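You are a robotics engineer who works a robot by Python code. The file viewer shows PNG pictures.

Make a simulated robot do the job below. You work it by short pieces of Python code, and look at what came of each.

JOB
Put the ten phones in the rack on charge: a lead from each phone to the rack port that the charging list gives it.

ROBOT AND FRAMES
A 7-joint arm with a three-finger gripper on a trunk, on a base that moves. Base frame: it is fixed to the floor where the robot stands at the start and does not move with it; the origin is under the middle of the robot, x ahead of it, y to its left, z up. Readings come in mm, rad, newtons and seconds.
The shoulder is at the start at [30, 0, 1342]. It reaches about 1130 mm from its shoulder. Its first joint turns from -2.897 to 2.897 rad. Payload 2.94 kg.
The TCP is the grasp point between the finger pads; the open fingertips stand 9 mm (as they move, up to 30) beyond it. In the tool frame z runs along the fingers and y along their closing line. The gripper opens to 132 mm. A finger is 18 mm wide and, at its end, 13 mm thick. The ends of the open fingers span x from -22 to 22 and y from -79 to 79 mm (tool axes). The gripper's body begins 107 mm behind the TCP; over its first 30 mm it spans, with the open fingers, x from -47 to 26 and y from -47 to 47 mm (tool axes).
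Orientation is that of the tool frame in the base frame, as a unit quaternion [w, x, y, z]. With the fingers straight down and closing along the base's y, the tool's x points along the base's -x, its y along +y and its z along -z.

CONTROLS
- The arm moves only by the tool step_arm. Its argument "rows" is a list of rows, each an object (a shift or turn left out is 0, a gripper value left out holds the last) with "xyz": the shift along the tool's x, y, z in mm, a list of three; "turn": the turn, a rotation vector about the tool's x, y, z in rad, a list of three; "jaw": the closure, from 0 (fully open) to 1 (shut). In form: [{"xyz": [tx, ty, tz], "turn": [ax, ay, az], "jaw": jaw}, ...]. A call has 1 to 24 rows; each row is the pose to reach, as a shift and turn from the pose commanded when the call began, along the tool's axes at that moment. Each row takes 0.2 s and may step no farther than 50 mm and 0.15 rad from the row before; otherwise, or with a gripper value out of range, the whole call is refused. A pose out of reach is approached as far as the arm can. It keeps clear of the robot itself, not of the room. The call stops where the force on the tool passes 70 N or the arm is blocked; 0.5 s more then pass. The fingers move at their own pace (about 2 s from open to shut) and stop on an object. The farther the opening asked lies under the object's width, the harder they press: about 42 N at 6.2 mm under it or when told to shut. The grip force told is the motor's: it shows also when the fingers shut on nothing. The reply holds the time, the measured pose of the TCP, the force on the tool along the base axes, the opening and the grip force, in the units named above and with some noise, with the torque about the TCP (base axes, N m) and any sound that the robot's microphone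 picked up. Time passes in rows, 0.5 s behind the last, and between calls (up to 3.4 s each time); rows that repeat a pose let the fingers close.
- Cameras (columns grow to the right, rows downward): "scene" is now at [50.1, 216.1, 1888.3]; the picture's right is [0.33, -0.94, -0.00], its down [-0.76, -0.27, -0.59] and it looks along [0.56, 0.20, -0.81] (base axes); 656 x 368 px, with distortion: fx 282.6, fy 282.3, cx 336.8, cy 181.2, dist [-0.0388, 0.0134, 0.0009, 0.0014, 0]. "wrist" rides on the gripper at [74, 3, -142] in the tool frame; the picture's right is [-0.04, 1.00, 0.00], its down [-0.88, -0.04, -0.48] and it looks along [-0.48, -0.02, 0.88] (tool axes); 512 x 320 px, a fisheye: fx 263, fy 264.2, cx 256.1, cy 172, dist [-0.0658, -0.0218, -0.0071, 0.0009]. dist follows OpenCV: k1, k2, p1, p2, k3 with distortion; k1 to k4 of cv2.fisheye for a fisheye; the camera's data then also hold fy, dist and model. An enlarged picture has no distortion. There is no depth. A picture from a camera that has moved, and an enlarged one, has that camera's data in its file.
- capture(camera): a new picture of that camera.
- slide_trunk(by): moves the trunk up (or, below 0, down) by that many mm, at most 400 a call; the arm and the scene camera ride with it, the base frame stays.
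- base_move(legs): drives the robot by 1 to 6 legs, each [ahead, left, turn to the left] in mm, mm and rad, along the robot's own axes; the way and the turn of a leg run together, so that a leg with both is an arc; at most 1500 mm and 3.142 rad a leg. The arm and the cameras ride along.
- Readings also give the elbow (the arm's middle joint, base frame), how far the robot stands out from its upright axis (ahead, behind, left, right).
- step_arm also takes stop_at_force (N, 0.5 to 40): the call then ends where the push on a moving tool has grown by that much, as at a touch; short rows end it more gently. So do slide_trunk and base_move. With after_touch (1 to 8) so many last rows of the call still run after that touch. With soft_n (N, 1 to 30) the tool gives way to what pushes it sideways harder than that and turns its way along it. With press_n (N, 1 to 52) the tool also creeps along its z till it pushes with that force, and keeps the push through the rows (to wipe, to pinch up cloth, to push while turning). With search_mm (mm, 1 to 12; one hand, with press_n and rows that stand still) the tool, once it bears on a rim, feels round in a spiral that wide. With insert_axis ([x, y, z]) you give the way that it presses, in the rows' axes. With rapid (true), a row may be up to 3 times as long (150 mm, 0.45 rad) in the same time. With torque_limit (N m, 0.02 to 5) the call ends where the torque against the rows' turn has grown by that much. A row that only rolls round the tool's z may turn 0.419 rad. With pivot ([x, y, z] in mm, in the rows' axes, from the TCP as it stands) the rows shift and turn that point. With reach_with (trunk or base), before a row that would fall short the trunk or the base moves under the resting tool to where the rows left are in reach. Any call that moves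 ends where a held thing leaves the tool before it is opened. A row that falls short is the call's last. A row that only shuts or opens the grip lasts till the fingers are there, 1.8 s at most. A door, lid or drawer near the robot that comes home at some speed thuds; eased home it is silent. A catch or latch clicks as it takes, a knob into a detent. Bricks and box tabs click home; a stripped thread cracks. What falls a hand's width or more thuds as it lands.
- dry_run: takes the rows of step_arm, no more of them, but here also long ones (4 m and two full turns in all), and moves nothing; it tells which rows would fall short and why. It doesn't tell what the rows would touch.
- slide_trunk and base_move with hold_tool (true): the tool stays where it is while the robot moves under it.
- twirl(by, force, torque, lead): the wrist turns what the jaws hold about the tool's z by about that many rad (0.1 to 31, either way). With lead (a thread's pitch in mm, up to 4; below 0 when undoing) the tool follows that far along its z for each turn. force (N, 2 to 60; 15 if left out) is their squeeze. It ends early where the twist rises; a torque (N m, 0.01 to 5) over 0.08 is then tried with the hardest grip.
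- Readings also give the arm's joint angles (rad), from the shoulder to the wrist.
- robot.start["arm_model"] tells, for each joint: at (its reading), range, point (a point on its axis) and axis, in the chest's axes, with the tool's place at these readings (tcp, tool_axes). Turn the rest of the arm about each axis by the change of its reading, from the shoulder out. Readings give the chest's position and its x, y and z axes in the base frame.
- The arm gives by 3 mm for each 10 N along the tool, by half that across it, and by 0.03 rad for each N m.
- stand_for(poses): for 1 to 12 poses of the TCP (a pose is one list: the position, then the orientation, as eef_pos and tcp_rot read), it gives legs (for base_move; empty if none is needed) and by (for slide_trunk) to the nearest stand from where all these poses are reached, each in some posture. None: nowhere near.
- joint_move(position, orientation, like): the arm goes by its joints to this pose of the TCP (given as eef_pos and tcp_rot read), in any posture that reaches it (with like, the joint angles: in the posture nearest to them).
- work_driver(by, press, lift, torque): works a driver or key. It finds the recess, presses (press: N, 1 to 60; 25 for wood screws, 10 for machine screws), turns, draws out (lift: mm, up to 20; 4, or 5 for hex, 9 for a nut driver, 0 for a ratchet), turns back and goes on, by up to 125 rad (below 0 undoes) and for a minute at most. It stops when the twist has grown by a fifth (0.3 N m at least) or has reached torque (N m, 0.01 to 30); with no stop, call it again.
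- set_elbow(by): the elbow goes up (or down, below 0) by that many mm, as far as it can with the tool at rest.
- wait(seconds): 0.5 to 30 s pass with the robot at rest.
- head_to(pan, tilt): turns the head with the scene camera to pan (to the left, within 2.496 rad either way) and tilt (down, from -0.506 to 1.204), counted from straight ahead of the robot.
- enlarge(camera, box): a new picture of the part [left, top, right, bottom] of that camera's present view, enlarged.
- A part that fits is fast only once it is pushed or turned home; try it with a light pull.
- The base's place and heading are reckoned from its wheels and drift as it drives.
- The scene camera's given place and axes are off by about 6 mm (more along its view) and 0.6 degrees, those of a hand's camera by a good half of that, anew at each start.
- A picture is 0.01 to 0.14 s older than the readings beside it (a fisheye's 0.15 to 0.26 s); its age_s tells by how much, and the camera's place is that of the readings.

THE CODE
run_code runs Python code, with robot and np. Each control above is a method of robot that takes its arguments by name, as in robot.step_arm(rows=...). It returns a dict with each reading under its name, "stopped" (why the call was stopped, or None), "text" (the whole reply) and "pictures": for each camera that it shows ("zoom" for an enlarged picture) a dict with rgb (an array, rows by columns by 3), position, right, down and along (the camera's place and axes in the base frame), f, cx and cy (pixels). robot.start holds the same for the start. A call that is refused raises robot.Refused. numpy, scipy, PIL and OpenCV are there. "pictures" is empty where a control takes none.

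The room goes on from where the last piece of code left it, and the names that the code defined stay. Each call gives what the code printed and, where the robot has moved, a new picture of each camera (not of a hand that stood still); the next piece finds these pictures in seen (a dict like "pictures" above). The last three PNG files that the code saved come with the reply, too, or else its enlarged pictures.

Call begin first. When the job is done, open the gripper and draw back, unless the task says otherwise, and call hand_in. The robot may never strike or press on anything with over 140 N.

Request:
begin()

```text
The code runs in /workdir/runs/start0.
time: 0.0
eef_pos: [528.7, -106.7, 1235.9]
tcp_rot: [-0.001, 0.0, 1.0, 0.0]
contact_force: [-0.6, 0.4, 0.6]
wrist_torque: [0.0, 0.01, -0.03]
gripper_width: 131.8
gripper_force: 0.0
joint angles: [0.213, 0.054, 0.468, 1.738, 0.0, 0.878, -0.215]
elbow: [186.3, -30.9, 1738.9]
trunk travel left (down, up): [-405.0, 135.0]
robot x, y, heading: [-1.2, -0.1, 0.003]
stands out: [587.0, 270.0, 299.0, 270.0]
chest position: [6.2, 1.0, 1340.7]
chest axes: [[1.0, 0.0, -0.0039], [0.0, 1.0, -0.0003], [0.0039, 0.0003, 1.0]]
head pan, tilt: [0.339, 0.934]
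at 0 s; pictures: scene, wrist
```

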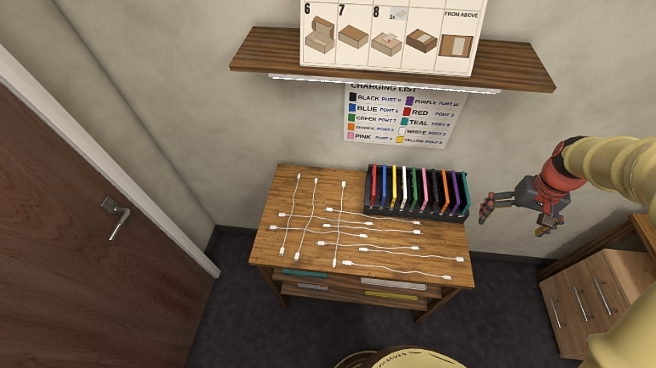

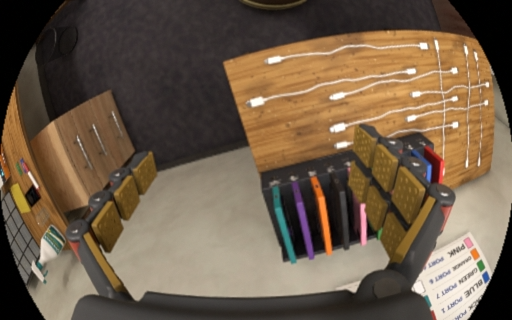

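```python
print(robot.start.keys())
print(robot.start['arm_model'])
for k,v in robot.start['pictures'].items():
    print(k,{a:b for a,b in v.items() if a!='rgb'})
r=robot.enlarge(camera='scene',box=[335,75,475,155])
r=robot.enlarge(camera='scene',box=[355,155,485,235])
r=robot.enlarge(camera='scene',box=[245,155,485,295])
print(r['text'])
print({a:b for a,b in r['pictures']['zoom'].items() if a!='rgb'})
```

```text
dict_keys(['stopped', 'text', 'time', 'eef_pos', 'tcp_rot', 'contact_force', 'wrist_torque', 'gripper_width', 'gripper_force', 'joint angles', 'elbow', 'trunk travel left (down, up)', 'robot x, y, heading', 'stands out', 'chest position', 'chest axes', 'head pan, tilt', 'pictures', 'arm_model'])
{'at': [0.21363, 0.05376, 0.46845, 1.73922, 0.0007, 0.8772, -0.21415], 'range': [[-2.86234, 2.86234], [-1.46608, 2.05949], [-0.45379, 1.65806], [0.03491, 2.56563], [-2.86234, 2.86234], [-2.00713, 2.00713], [-3.00197, 3.00197]], 'point': [[25.5, -0.3, -176.8], [24.8, -0.3, 1.2], [35.6, -2.9, 224.5], [179.2, -34.3, 398.1], [304.8, -61.5, 346.5], [516.9, -107.3, 168.5], [517.4, -107.3, 98.5]], 'axis': [[0.0039, 0.0003, -1.0], [0.212, 0.9773, 0.0011], [0.212, 0.9773, 0.0011], [0.212, 0.9773, 0.0011], [0.7558, -0.1633, -0.6341], [0.2125, 0.9772, 0.0016], [0.0069, 0.0002, -1.0]], 'slides': [False, False, False, False, False, False, False], 'tcp': [518.8, -107.3, -99.5], 'tool_axes': [[-1.0, 0.0, -0.0069], [0.0, 1.0, 0.0002], [0.0069, 0.0002, -1.0]]}
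scene {'position': array([  50.1,  216.1, 1888.3]), 'right': array([ 0.3324, -0.9431, -0.0011]), 'down': array([-0.7604, -0.2673, -0.5918]), 'along': array([ 0.5579,  0.1975, -0.8061]), 'f': 282.6, 'cx': 336.8, 'cy': 181.2, 'fy': 282.3, 'dist': array([-0.0388,  0.0134,  0.0009,  0.0014,  0.    ]), 'model': 'radial', 'age_s': 0.046}
wrist {'position': array([ 453.8, -105.6, 1380.5]), 'right': array([ 0.0423,  0.9991, -0.0019]), 'down': array([ 0.8796, -0.0364,  0.4742]), 'along': array([ 0.4737, -0.0217, -0.8805]), 'f': 263.0, 'cx': 256.1, 'cy': 172.0, 'fy': 264.2, 'dist': array([-0.0658, -0.0218, -0.0071,  0.0009]), 'model': 'fisheye', 'age_s': 0.201}
2.63 times; it has an f, cx and cy of its own
{'position': array([  50.1,  216.1, 1888.3]), 'right': array([ 0.3324, -0.9431, -0.0011]), 'down': array([-0.7604, -0.2673, -0.5918]), 'along': array([ 0.5579,  0.1975, -0.8061]), 'f': 743.5, 'cx': 252.8, 'cy': 69.6, 'age_s': 0.046}
at 0 s; pictures: 002_zoom.png, 003_zoom.png, 004_zoom.png
```

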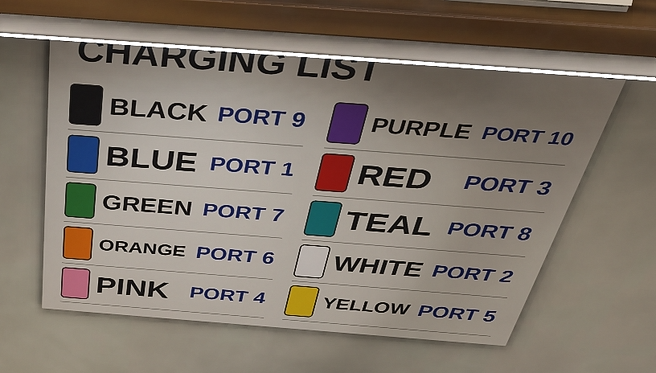

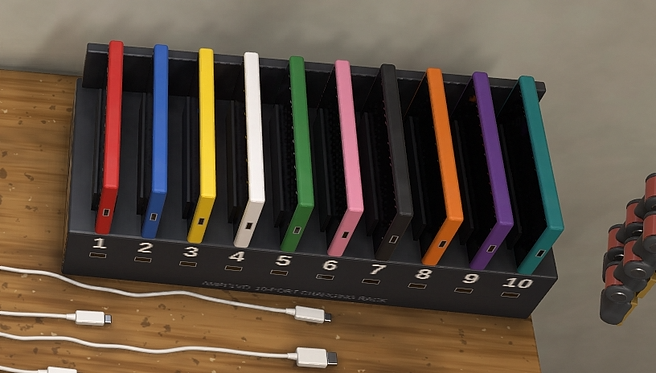

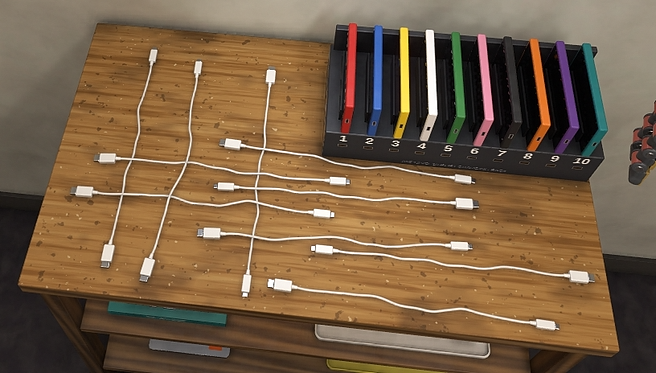

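```python
import os
print(os.listdir('.'))
r=robot.enlarge(camera='scene',box=[360,185,420,225])
r=robot.enlarge(camera='scene',box=[410,190,475,230])
r=robot.enlarge(camera='wrist',box=[230,30,500,200])
print(r['text'])
```

```text
['now.json', '.link', '.new', '.mark', '.shown', 'printed.txt', 'pics']
0.83 times; it has an f, cx and cy of its own
at 0 s; pictures: 005_zoom.png, 006_zoom.png, 007_zoom.png
```

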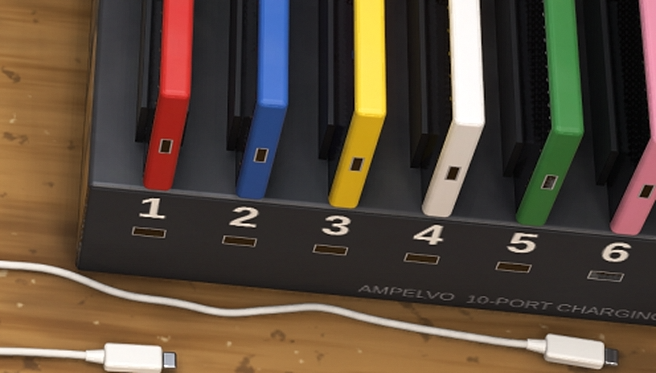

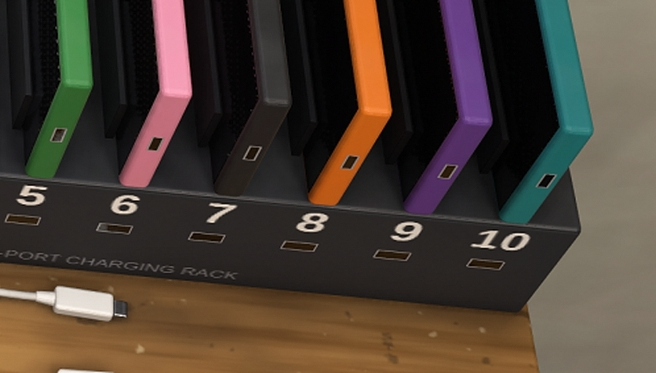

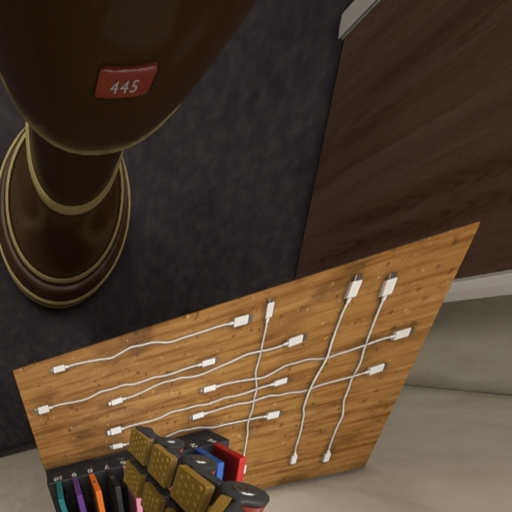

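```python
r=robot.enlarge(camera='scene',box=[262,165,372,227])
r=robot.enlarge(camera='scene',box=[262,212,372,274])
r=robot.enlarge(camera='scene',box=[362,217,472,285])
print(r['text'])
```

```text
5.40 times; it has an f, cx and cy of its own
at 0 s; pictures: 008_zoom.png, 009_zoom.png, 010_zoom.png
```

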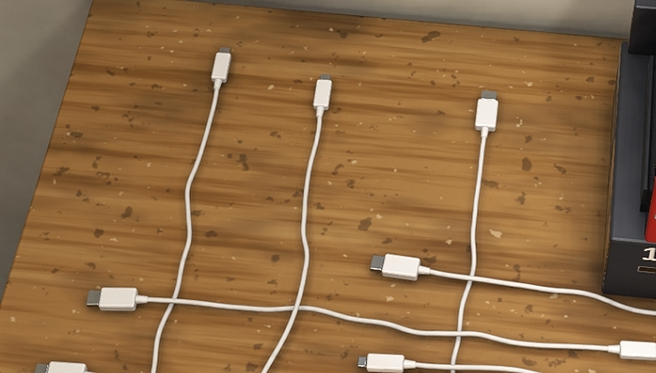

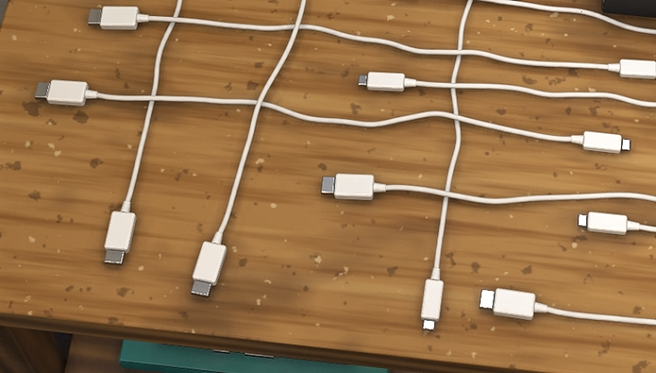

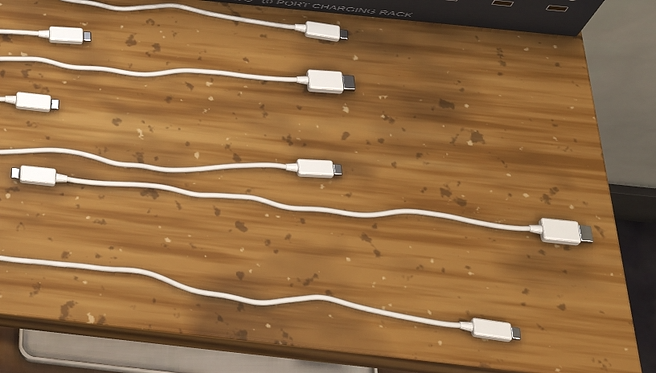

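```python
import cv2, json
from scipy.spatial.transform import Rotation as Rot
from PIL import Image, ImageDraw
np.set_printoptions(precision=3, suppress=True, linewidth=160)
def camR(c): return np.array([c['right'],c['down'],c['along']]).T
def ray(c,uv):
    uv=np.array(uv,float).reshape(1,1,2)
    K=np.array([[c['f'],0,c['cx']],[0,c.get('fy',c['f']),c['cy']],[0,0,1.]])
    m=c.get('model')
    if m=='fisheye':
        n=cv2.fisheye.undistortPoints(uv,K,np.array(c['dist'],float)).ravel()
    elif m=='radial':
        n=cv2.undistortPoints(uv,K,np.array(c['dist'],float)).ravel()
    else:
        n=np.array([(uv[0,0,0]-c['cx'])/c['f'],(uv[0,0,1]-c['cy'])/c.get('fy',c['f'])])
    d=camR(c)@np.array([n[0],n[1],1.])
    return np.array(c['position'],float), d/np.linalg.norm(d)
def proj(c,P):
    P=np.atleast_2d(np.array(P,float))
    X=(P-np.array(c['position']))@camR(c)
    K=np.array([[c['f'],0,c['cx']],[0,c.get('fy',c['f']),c['cy']],[0,0,1.]])
    m=c.get('model')
    if m=='fisheye':
        r=np.hypot(X[:,0],X[:,1]); th=np.arctan2(r,X[:,2]); k=c['dist']
        td=th*(1+k[0]*th**2+k[1]*th**4+k[2]*th**6+k[3]*th**8)
        s=td/np.maximum(r,1e-9)
        return np.c_[K[0,0]*s*X[:,0]+K[0,2],K[1,1]*s*X[:,1]+K[1,2]]
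    if m=='radial':
        return cv2.projectPoints(X,np.zeros(3),np.zeros(3),K,np.array(c['dist'],float))[0].reshape(-1,2)
    return np.c_[K[0,0]*X[:,0]/X[:,2]+K[0,2],K[1,1]*X[:,1]/X[:,2]+K[1,2]]
def tri(obs):
    A=np.zeros((3,3));b=np.zeros(3);rs=[]
    for c,uv in obs:
        o,d=ray(c,uv);M=np.eye(3)-np.outer(d,d);A+=M;b+=M@o;rs.append((o,M))
    P=np.linalg.solve(A,b)
    return P,[round(float(np.linalg.norm(M@(P-o))),2) for o,M in rs]
def onz(c,uv,z):
    o,d=ray(c,uv);return o+d*(z-o[2])/d[2]
def onplane(c,uv,p0,n):
    o,d=ray(c,uv);return o+d*np.dot(np.array(p0)-o,n)/np.dot(d,n)
S0=robot.start['pictures']['scene'];W0=robot.start['pictures']['wrist']
print('front right',tri([(S0,(474.5,288)),(W0,(223,62))]))
print('A plug right',tri([(S0,(459,259)),(W0,(256,102))]))
print('C plug right',tri([(S0,(446,277)),(W0,(274,60))]))
print('A plug front',tri([(S0,(347,263)),(W0,(423,46))]))
print('teal top front',tri([(S0,(468,205)),(W0,(274,187))]))
print(os.listdir('pics'))
```

```text
front right (array([ 493.903, -172.785,  816.011]), [6.96, 6.96])
A plug right (array([ 591.314, -107.759,  808.836]), [6.9, 6.9])
C plug right (array([496.146, -64.953, 822.505]), [7.74, 7.74])
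A plug front (array([420.165, 305.465, 837.957]), [5.25, 5.25])
teal top front (array([738.797, -77.221, 950.864]), [17.83, 17.83])
['001_scene.png', '007_zoom.json', '004_zoom.png', '008_zoom.png', '000_scene.png', '003_zoom.json', '005_zoom.png', '002_zoom.json', '000_wrist.json', '000_scene.json', '001_wrist.json', '007_zoom.png', '010_zoom.json', '001_wrist.png', '008_zoom.json', '009_zoom.png', '000_wrist.png', '006_zoom.json', '006_zoom.png', '004_zoom.json', '010_zoom.png', '003_zoom.png', '009_zoom.json', '002_zoom.png', '005_zoom.json', '001_scene.json']
at 0 s; pictures: none, as the robot has not moved
```

```python
import time
r=robot.enlarge(camera='scene',box=[470,160,600,245])
r=robot.enlarge(camera='wrist',box=[330,110,470,290])
r=robot.enlarge(camera='wrist',box=[50,130,190,310])
print(open('now.json').read()[:1500])
```

```text
{"scene": "pics/001_scene", "wrist": "pics/001_wrist"}
at 0 s; pictures: 011_zoom.png, 012_zoom.png, 013_zoom.png
```

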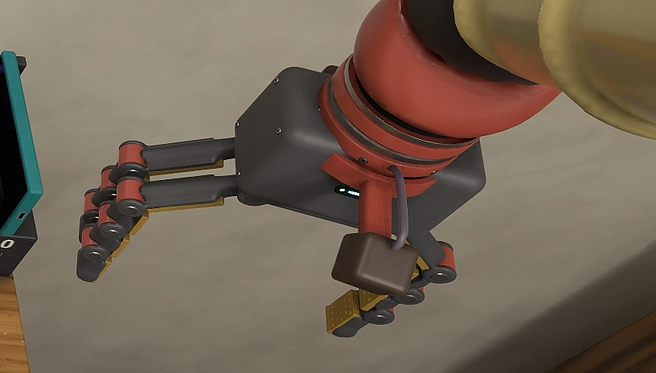

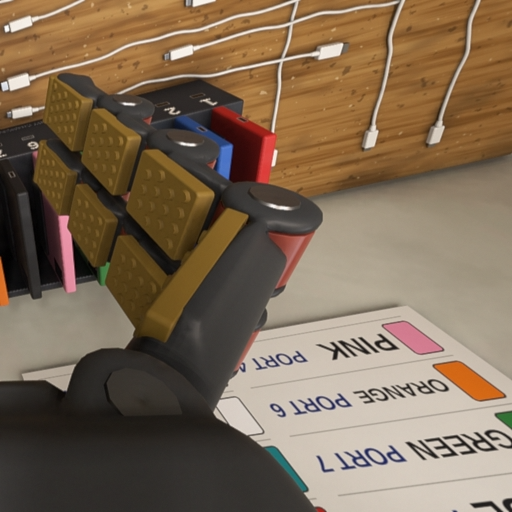

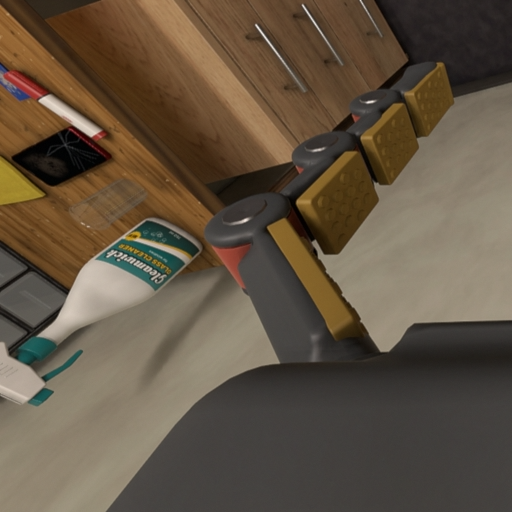

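```python
def q2R(q): return Rot.from_quat([q[1],q[2],q[3],q[0]]).as_matrix()
def R2q(R):
    q=Rot.from_matrix(R).as_quat(); return [q[3],q[0],q[1],q[2]]
LAST={'r':robot.start}
def brief(r):
    print('t',r['time'],'p',np.array(r['eef_pos']),'q',np.array(r['tcp_rot']),'F',r['contact_force'],'T',r['wrist_torque'],'w',r['gripper_width'],'gf',r['gripper_force'],'stop',r['stopped'])
r=robot.step_arm(rows=[{'jaw':0.9}]*3);print(r['text'])
print(r['pictures'].keys())
r1=robot.enlarge(camera='scene',box=[470,160,600,245])
r2=robot.enlarge(camera='wrist',box=[186,110,326,290])
for i in range(4):
    r=robot.wait(seconds=0.5);brief(r)
```

```text
time: 3.1
eef_pos: [526.0, -106.1, 1237.4]
tcp_rot: [0.0, 0.0, 1.0, 0.0]
contact_force: [-1.4, 0.5, -0.2]
mean force: [0.04, 0.0, -0.07]
wrist_torque: [0.02, 0.02, -0.03]
gripper_width: 13.7
gripper_force: 0.0
joint angles: [0.215, 0.049, 0.469, 1.744, 0.002, 0.878, -0.215]
elbow: [182.6, -35.2, 1739.9]
joints allow a turn about the tool's z of: [3.142, -2.793]
trunk travel left (down, up): [-405.0, 135.0]
robot x, y, heading: [-1.2, -0.1, 0.003]
stands out: [585.0, 270.0, 299.0, 270.0]
chest position: [6.0, 1.1, 1340.7]
chest axes: [[1.0, 0.0, -0.0037], [0.0, 1.0, -0.0003], [0.0037, 0.0003, 1.0]]
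head pan, tilt: [0.339, 0.934]
dict_keys([])
t 3.6 p [ 526.4 -106.3 1237.6] q [0. 0. 1. 0.] F [0.2, -0.6, 0.2] T [0.02, 0.01, -0.01] w 13.7 gf 0.1 stop None
t 4.1 p [ 526.3 -106.3 1237.6] q [0. 0. 1. 0.] F [-0.4, -0.5, 0.0] T [0.0, -0.04, 0.0] w 13.7 gf 0.1 stop None
t 4.6 p [ 526.3 -106.3 1237.6] q [0. 0. 1. 0.] F [-0.1, 0.0, 0.3] T [0.01, -0.01, -0.02] w 13.7 gf 0.0 stop None
t 5.1 p [ 526.3 -106.3 1237.6] q [0. 0. 1. 0.] F [0.6, -0.7, -0.3] T [0.03, -0.02, -0.02] w 13.7 gf 0.0 stop None
at 5 s; pictures: scene, wrist, 015_zoom.png, 016_zoom.png
```

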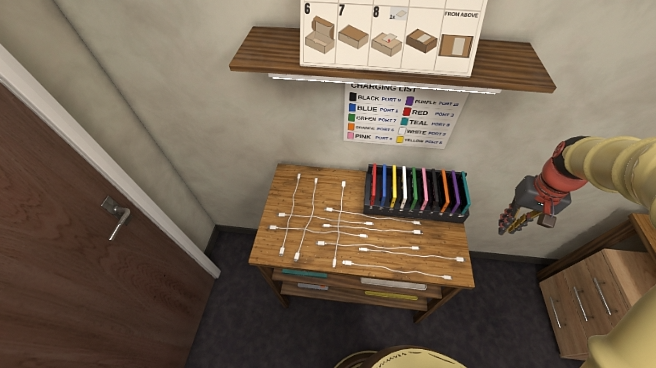

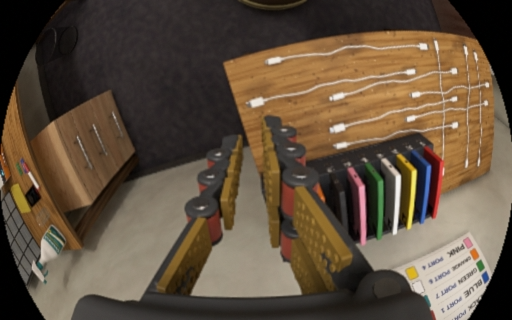

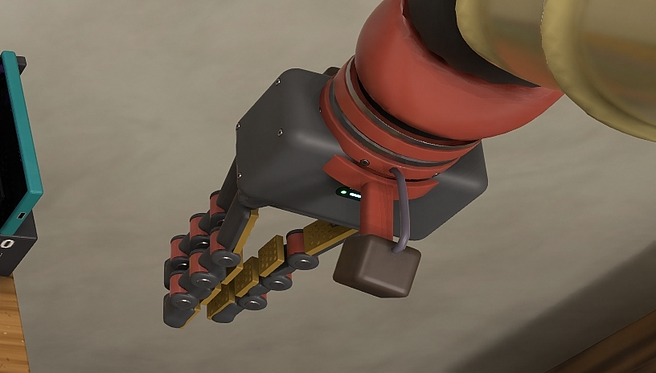

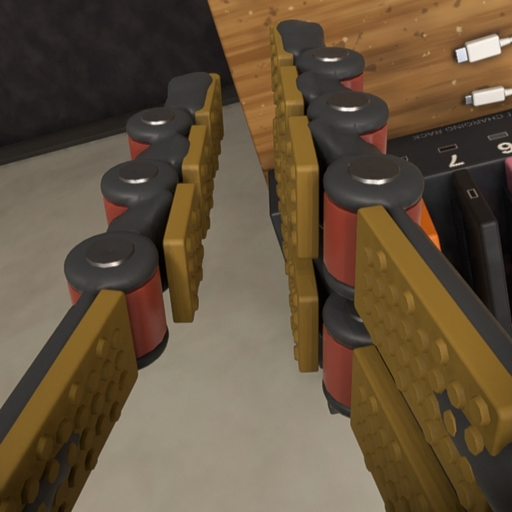

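```python
zt=815
for n,uv in dict(FL=(249,263),FR=(474.5,288),BL=(279,164),rackFL=(362.5,215),rackFR=(465,224)).items():
    print(n,onz(S0,uv,zt))
FL=onz(S0,(249,263),zt);FR=onz(S0,(474.5,288),zt);BL=onz(S0,(279,164),zt)
u=(FL-FR)/np.linalg.norm(FL-FR);n=np.array([u[1],-u[0],0]);print(u,n,np.degrees(np.arctan2(n[1],n[0])),np.dot(BL-FL,n))
for dd in (0,20,50):
    a=onplane(S0,(252,27),BL+dd*n,n);b=onplane(S0,(535,43),BL+dd*n,n)
    print(dd,a,b,onz(S0,(230,68),a[2]),onz(S0,(555,91),b[2]))
    print('list',onplane(S0,(343,141),BL+dd*n,n),onplane(S0,(445,149),BL+dd*n,n))
print(seen['wrist']['position'],seen['wrist']['right'],seen['wrist']['down'],seen['wrist']['along'])
```

```text
FL [304.67  671.227 815.   ]
FR [ 497.874 -167.13   815.   ]
BL [797.796 783.995 815.   ]
rackFL [658.374 313.653 815.   ]
rackFR [ 760.637 -111.416  815.   ]
[-0.225  0.974  0.   ] [0.974 0.225 0.   ] 12.977558421161763 505.8546128905642
0 [ 803.421  759.587 1479.025] [ 991.981  -58.618 1479.403] [ 585.652  699.484 1479.025] [ 761.393  -88.303 1479.403]
list [ 868.493  477.224 1011.393] [ 965.376   56.827 1013.785]
20 [ 821.019  772.283 1469.464] [1013.984  -65.036 1469.85 ] [ 598.163  710.776 1469.464] [ 778.009  -95.415 1469.85 ]
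list [887.611 483.324 990.908] [986.758  53.106 993.355]
50 [ 847.417  791.327 1455.123] [1046.989  -74.662 1455.522] [ 616.929  727.715 1455.123] [ 802.934 -106.081 1455.522]
list [916.289 492.474 960.18 ] [1018.83    47.525  962.711]
[ 453.  -105.  1380.9] [ 0.043  0.999 -0.001] [ 0.88  -0.038  0.474] [ 0.474 -0.021 -0.88 ]
at 5 s; pictures: none, as the robot has not moved
```

```python
ST={'p':np.array(r['eef_pos']),'R':q2R(r['tcp_rot']),'r':r}
def upd(r):
    ST['p']=np.array(r['eef_pos'],float);ST['R']=q2R(r['tcp_rot']);ST['r']=r;return r
def rows_to(p0,R0,p,R,step=40,rstep=0.12,nmin=1):
    d=R0.T@(np.array(p,float)-p0);w=Rot.from_matrix(R0.T@R).as_rotvec()
    n=max(nmin,int(np.ceil(np.linalg.norm(d)/step)),int(np.ceil(np.linalg.norm(w)/rstep)))
    return [{'xyz':(d*(i+1)/n).tolist(),'turn':(w*(i+1)/n).tolist()} for i in range(n)]
def goto(p=None,R=None,jaw=None,step=35,rstep=0.12,hold=1,verbose=True,**kw):
    p=ST['p'].copy() if p is None else np.array(p,float); R=ST['R'].copy() if R is None else R
    for it in range(8):
        rows=rows_to(ST['p'],ST['R'],p,R,step,rstep)
        more=len(rows)>24-hold
        rows=rows[:24] if more else rows+[dict(rows[-1]) for _ in range(hold)]
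        if jaw is not None: rows[0]['jaw']=jaw
        r=upd(robot.step_arm(rows=rows,**kw))
        if r['stopped'] or not more: break
    if verbose or r['stopped']:
        print('goto err',ST['p']-p,'rot',np.degrees(Rot.from_matrix(ST['R']@R.T).as_rotvec()),'F',r['contact_force'],'w',r['gripper_width'],'gf',r['gripper_force'],'stop',r['stopped'])
    return r
def dry(p,R):
    rows=rows_to(ST['p'],ST['R'],p,R,1e4,10,nmin=8)
    return robot.dry_run(rows=rows)['text']
def Rz(a): return Rot.from_euler('z',a,degrees=True).as_matrix()
def Ry(a): return Rot.from_euler('y',a,degrees=True).as_matrix()
def Rx(a): return Rot.from_euler('x',a,degrees=True).as_matrix()
RD=np.array([[-1,0,0],[0,1,0],[0,0,-1.]])
def zoomat(cam,P,half=30,c=None,aspect=None):
    c=c or robot.capture(camera=cam)['pictures'][cam]
    uv=proj(c,P)[0]
    a=aspect or (656/368 if cam=='scene' else 1)
    W,H=(656,368) if cam=='scene' else (512,320)
    box=[uv[0]-half*a,uv[1]-half,uv[0]+half*a,uv[1]+half]
    box=[float(np.clip(box[0],0,W-2)),float(np.clip(box[1],0,H-2)),float(np.clip(box[2],2,W)),float(np.clip(box[3],2,H))]
    return robot.enlarge(camera=cam,box=[int(round(b)) for b in box])['pictures']['zoom']
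def save(img,name): Image.fromarray(np.ascontiguousarray(img)).save(name)
# gripper horizontal, pointing left, closing axis vertical
Rh=Rx(90)@RD
print(Rh)
print(dry([450,200,1200],Rh))
print(dry([450,0,1200],Rx(-90)@RD))
```

```text
[[-1.  0.  0.]
 [ 0.  0.  1.]
 [ 0.  1. -0.]]
every row is in reach
every row is in reach
at 5 s; pictures: scene, wrist
```

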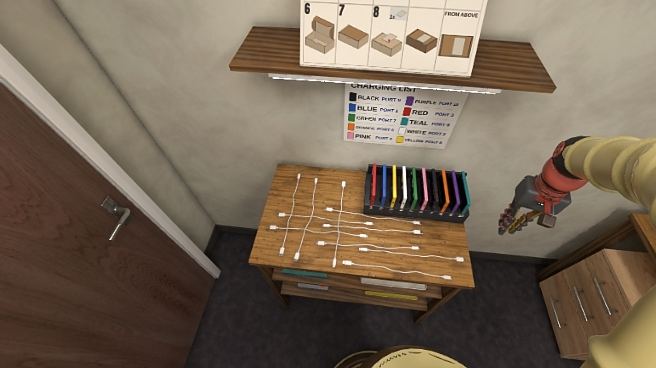

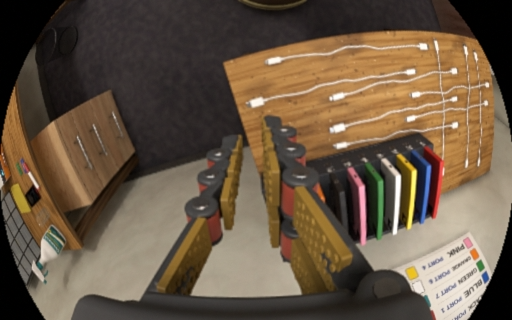

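```python
ims=[]
for pan,tilt in [(-0.7,0.7),(1.3,0.7),(0.1,0.3)]:
    r=robot.head_to(pan=pan,tilt=tilt)
    c=robot.capture(camera='scene')['pictures']['scene'];ims.append(c);print(c['position'])
save(np.vstack([c['rgb'] for c in ims]),'look.png')
LOOK=ims
r=upd(robot.head_to(pan=0.0,tilt=1.0))
```

```text
[  45.9  132.9 1907.8]
[   1.4  276.7 1907.9]
[  76.1  200.4 1945.9]
at 12 s; pictures: scene, wrist, look.png
```

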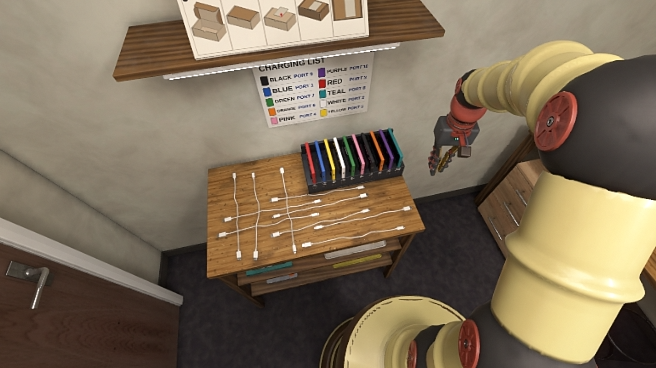

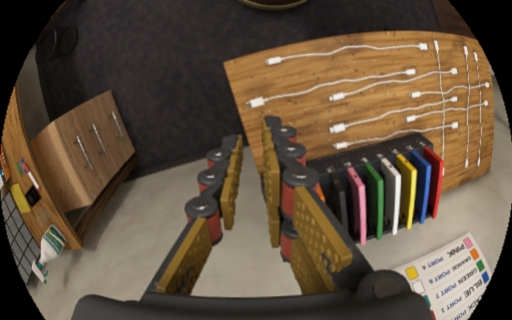

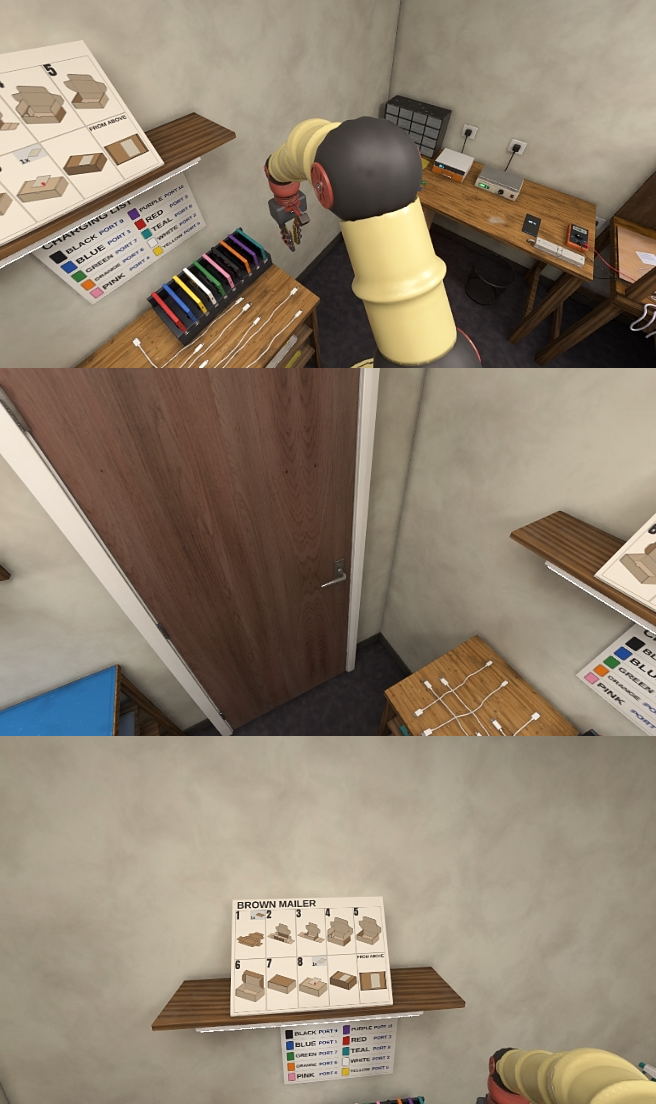

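```python
d=np.array([45,180,1880.])-np.array([430,200,1250.]);d[1]=0;d/=np.linalg.norm(d)
zz=np.array([0,1,0.]);yy=d;xx=np.cross(yy,zz);Rv=np.array([xx,yy,zz]).T
print(dry([430,260,1250],Rv))
goto([430,260,1250],Rv,jaw=0.91)
print(ST['r']['text'])
c=robot.capture(camera='scene')['pictures']['scene']
z1=zoomat('scene',ST['p']-ST['R'][:,2]*110,half=48,c=c)
z2=zoomat('scene',ST['p']-ST['R'][:,2]*10,half=20,c=c)
def drawtool(z,ys=0):
    im=Image.fromarray(z['rgb']).convert('RGB');dr=ImageDraw.Draw(im)
    for x in (-47,-22,0,22,26):
        uv=proj(z,[ST['p']+ST['R']@np.array([x,ys,t]) for t in (-260,30)]);dr.line([tuple(a) for a in uv],fill=(0,255,0),width=1)
    for t in (30,0,-50,-107,-150,-200,-250):
        uv=proj(z,[ST['p']+ST['R']@np.array([x,ys,t]) for x in (-60,60)]);dr.line([tuple(a) for a in uv],fill=(0,255,255),width=1)
    return np.array(im)
save(np.vstack([z1['rgb'],drawtool(z1)]),'g1.png');save(z2['rgb'],'g2.png')
```

```text
every row is in reach
goto err [-0.4 -2.  -1.9] rot [ 0.034 -0.083  0.178] F [-0.2, 0.1, 0.8] w 11.6 gf 0.0 stop None
time: 16.0
eef_pos: [429.6, 258.0, 1248.1]
tcp_rot: [0.191, -0.193, 0.68, 0.681]
contact_force: [-0.2, 0.1, 0.8]
wrist_torque: [0.02, 0.02, -0.01]
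gripper_width: 11.6
gripper_force: 0.0
joint angles: [0.028, 0.126, 0.937, 1.801, 1.543, 1.58, -1.847]
elbow: [272.9, -8.4, 1635.5]
joints allow a turn about the tool's z of: [4.887, -1.222]
trunk travel left (down, up): [-405.0, 135.0]
robot x, y, heading: [-1.2, -0.1, 0.003]
stands out: [479.0, 270.0, 286.0, 270.0]
chest position: [4.8, 2.2, 1340.9]
chest axes: [[1.0, 0.0, -0.0035], [0.0, 1.0, -0.001], [0.0035, 0.001, 1.0]]
head pan, tilt: [-0.002, 0.998]
at 16 s; pictures: scene, wrist, g1.png, g2.png
```

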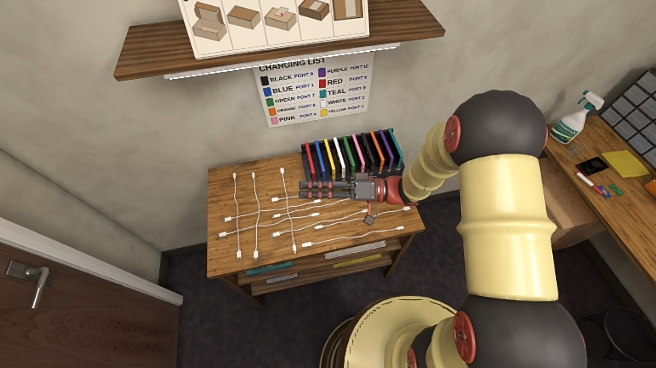

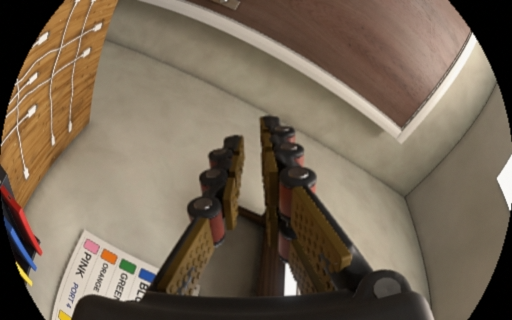

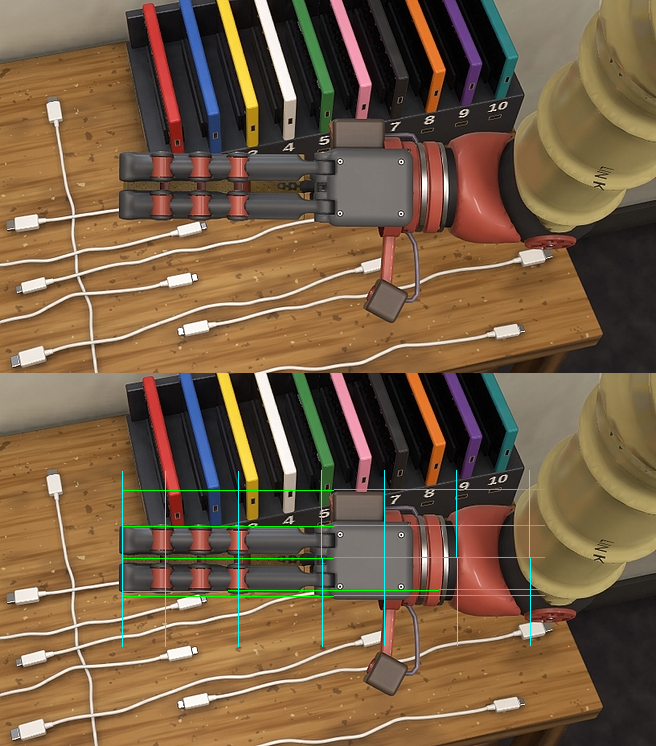

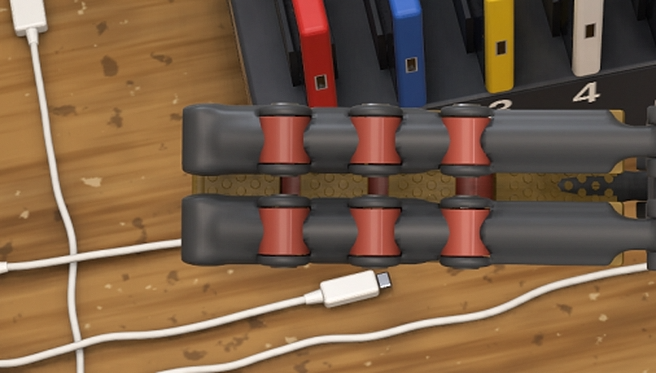

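```python
YAW=13.0
RT=Rz(YAW)
def B(n,u,z): return RT@np.array([n,u,z],float)
def Tt(P): return np.array(P,float)@RT
RV=RT@RD
goto(B(580,-60,1100),RV,jaw=0.5)
r=upd(robot.slide_trunk(by=-100));brief(r)
print(ST['r']['text'])
```

```text
goto err [ 0.368  3.291 -0.9  ] rot [-0.114 -0.013 -0.484] F [-0.1, 0.4, -0.6] w 65.7 gf 0.1 stop None
t 21.7 p [ 578.7   73.8 1000.8] q [ 0.    -0.109  0.994 -0.001] F [0.3, 0.7, 0.6] T [0.01, 0.01, 0.01] w 65.7 gf 0.1 stop None
time: 21.7
eef_pos: [578.7, 73.8, 1000.8]
tcp_rot: [0.0, -0.109, 0.994, -0.001]
contact_force: [0.3, 0.7, 0.6]
wrist_torque: [0.01, 0.01, 0.01]
gripper_width: 65.7
gripper_force: 0.1
joint angles: [-0.133, 0.332, 0.489, 1.67, -0.002, 0.648, -0.087]
elbow: [290.5, 34.7, 1577.1]
trunk travel left (down, up): [-305.0, 235.0]
robot x, y, heading: [-1.2, -0.1, 0.003]
stands out: [636.0, 270.0, 273.0, 270.0]
chest position: [5.7, 1.7, 1242.3]
chest axes: [[1.0, 0.0, -0.0045], [0.0, 1.0, -0.0015], [0.0045, 0.0015, 1.0]]
head pan, tilt: [-0.002, 0.998]
at 22 s; pictures: scene, wrist
```

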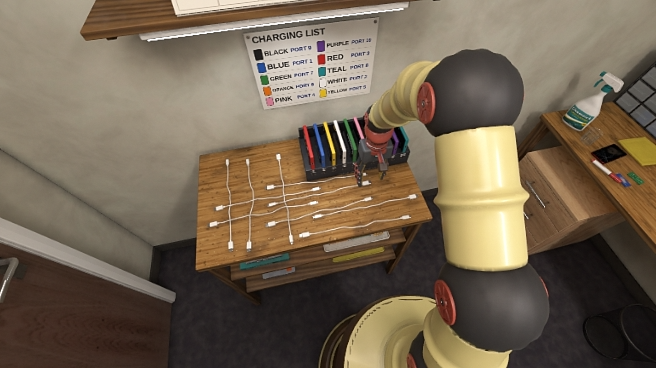

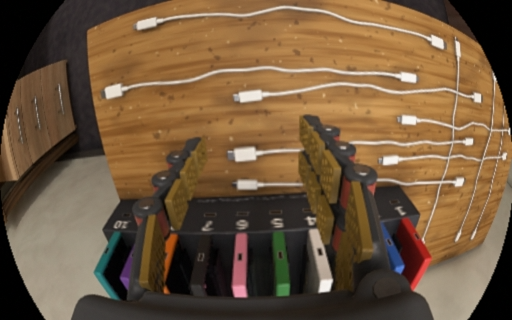

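```python
z1=robot.enlarge(camera='wrist',box=[195,190,295,290])['pictures']['zoom']
z2=robot.enlarge(camera='wrist',box=[210,130,290,210])['pictures']['zoom']
z3=robot.enlarge(camera='wrist',box=[215,60,295,140])['pictures']['zoom']
for z in (z1,z2,z3): print({a:b for a,b in z.items() if a!='rgb'})
```

```text
{'position': array([ 506.8,   59.2, 1145.7]), 'right': array([-0.175,  0.985, -0.   ]), 'down': array([0.867, 0.154, 0.475]), 'along': array([ 0.467,  0.083, -0.88 ]), 'f': 1186.0, 'cx': 313.4, 'cy': -81.1, 'age_s': 0.225}
{'position': array([ 506.8,   59.2, 1145.7]), 'right': array([-0.175,  0.985, -0.   ]), 'down': array([0.867, 0.154, 0.475]), 'along': array([ 0.467,  0.083, -0.88 ]), 'f': 1649.5, 'cx': 295.9, 'cy': 268.8, 'age_s': 0.225}
{'position': array([ 506.8,   59.2, 1145.7]), 'right': array([-0.175,  0.985, -0.   ]), 'down': array([0.867, 0.154, 0.475]), 'along': array([ 0.467,  0.083, -0.88 ]), 'f': 1499.6, 'cx': 263.0, 'cy': 694.6, 'age_s': 0.225}
at 22 s; pictures: 042_zoom.png, 043_zoom.png, 044_zoom.png
```

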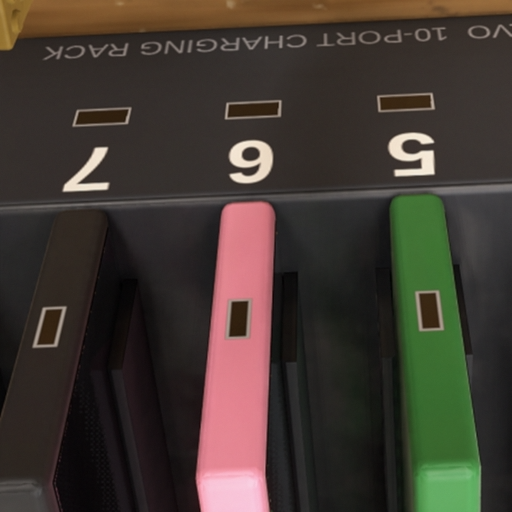

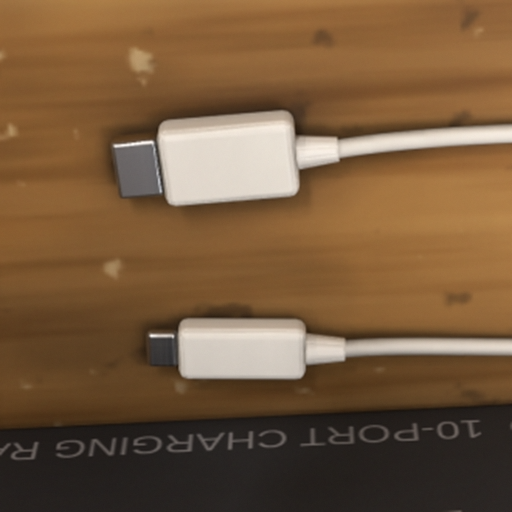

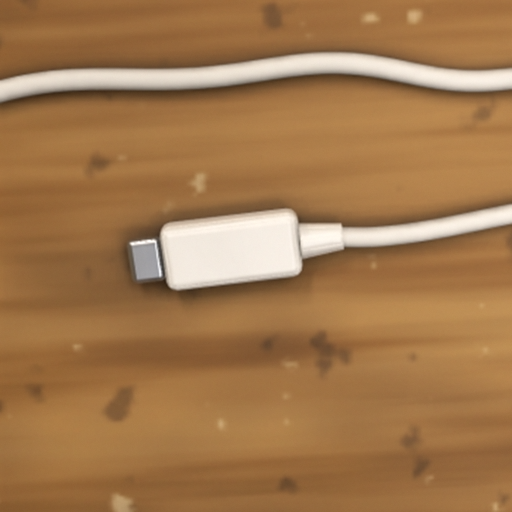

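```python
VIEWS=[]
def snap(boxes=((106,22,406,300),),tag=''):
    r=upd(robot.wait(seconds=0.5))
    rr=robot.capture(camera='wrist');c=rr['pictures']['wrist']
    zs=[robot.enlarge(camera='wrist',box=list(b))['pictures']['zoom'] for b in boxes]
    v=dict(p=ST['p'].copy(),R=ST['R'].copy(),c=c,z=zs,tag=tag,q=r['joint angles'])
    return v
BX=[(120,40,270,190),(240,40,390,190),(120,150,270,300),(240,150,390,300)]
def view(p,R,tag=''):
    goto(p,R,jaw=0.0)
    v=snap(BX,tag);VIEWS.append(v)
    print('   cam in tool',v['R'].T@(v['c']['position']-v['p']),np.degrees(Rot.from_matrix(v['R'].T@camR(v['c'])).as_rotvec()))
view(B(580,-60,1000),RV)
view(B(620,60,1000),RV)
view(B(620,-180,1000),RV)
view(B(600,-60,1000),RT@Rz(40)@RD)
view(B(600,-60,1000),RT@Rz(-40)@RD)
view(B(600,-60,1000),RT@Ry(-25)@RD)
view(B(600,-60,1060),RT@Ry(15)@RD)
view(B(600,-30,1000),RT@Rx(25)@RD)
view(B(600,-90,1000),RT@Rx(-25)@RD)
save(np.vstack([np.hstack([v['c']['rgb'] for v in VIEWS[i:i+3]]) for i in (0,3,6)]),'views.png')
```

```text
goto err [ 0.268 -1.209 -0.8  ] rot [0.189 0.368 0.212] F [0.4, 0.6, -0.3] w 131.6 gf 0.1 stop None
   cam in tool [  73.771    2.594 -144.231] [-21.983 -22.922  90.158]
goto err [-0.512  0.868 -3.2  ] rot [-0.228 -0.026  0.212] F [0.2, -0.4, 0.2] w 131.6 gf 0.2 stop None
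   cam in tool [  73.817    2.23  -145.423] [-21.885 -22.828  90.459]
goto err [ 0.799 -1.483  2.5  ] rot [ 0.228  0.026 -0.256] F [0.6, 0.4, 0.0] w 131.6 gf 0.0 stop None
   cam in tool [  74.324    3.041 -143.622] [-21.884 -22.929  90.327]
goto err [ 0.681 -1.208  0.2  ] rot [-0.051 -0.154  0.13 ] F [0.3, -0.6, -0.2] w 131.6 gf 0.0 stop None
   cam in tool [  74.644    2.237 -143.537] [-21.904 -22.896  90.439]
goto err [-0.419  2.292 -0.1  ] rot [-0.058  0.25  -0.183] F [-0.5, -0.5, 0.2] w 131.6 gf 0.1 stop None
   cam in tool [  72.357    1.674 -143.537] [-21.904 -22.808  90.442]
goto err [ 1.781 -2.008  0.4  ] rot [ 0.191 -0.086 -0.023] F [0.2, 0.3, -0.1] w 131.6 gf 0.2 stop None
   cam in tool [  73.45     1.712 -144.232] [-21.819 -22.784  90.405]
goto err [-1.119  0.792  0.8  ] rot [-0.031  0.148  0.088] F [0.1, 0.4, 0.7] w 131.6 gf 0.0 stop None
   cam in tool [  75.017    3.042 -142.652] [-21.907 -22.882  90.497]
goto err [-2.471  1.36  -1.   ] rot [-0.096 -0.192  0.02 ] F [-0.3, 0.9, 0.3] w 131.6 gf 0.0 stop None
   cam in tool [  72.797    1.198 -146.154] [-21.821 -22.953  90.426]
goto err [ 1.532 -2.577  0.4  ] rot [ 0.227  0.245 -0.348] F [-0.1, 0.8, 1.0] w 131.6 gf 0.0 stop None
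   cam in tool [  72.24     2.55  -142.875] [-22.149 -22.974  90.428]
at 45 s; pictures: scene, wrist, views.png
```

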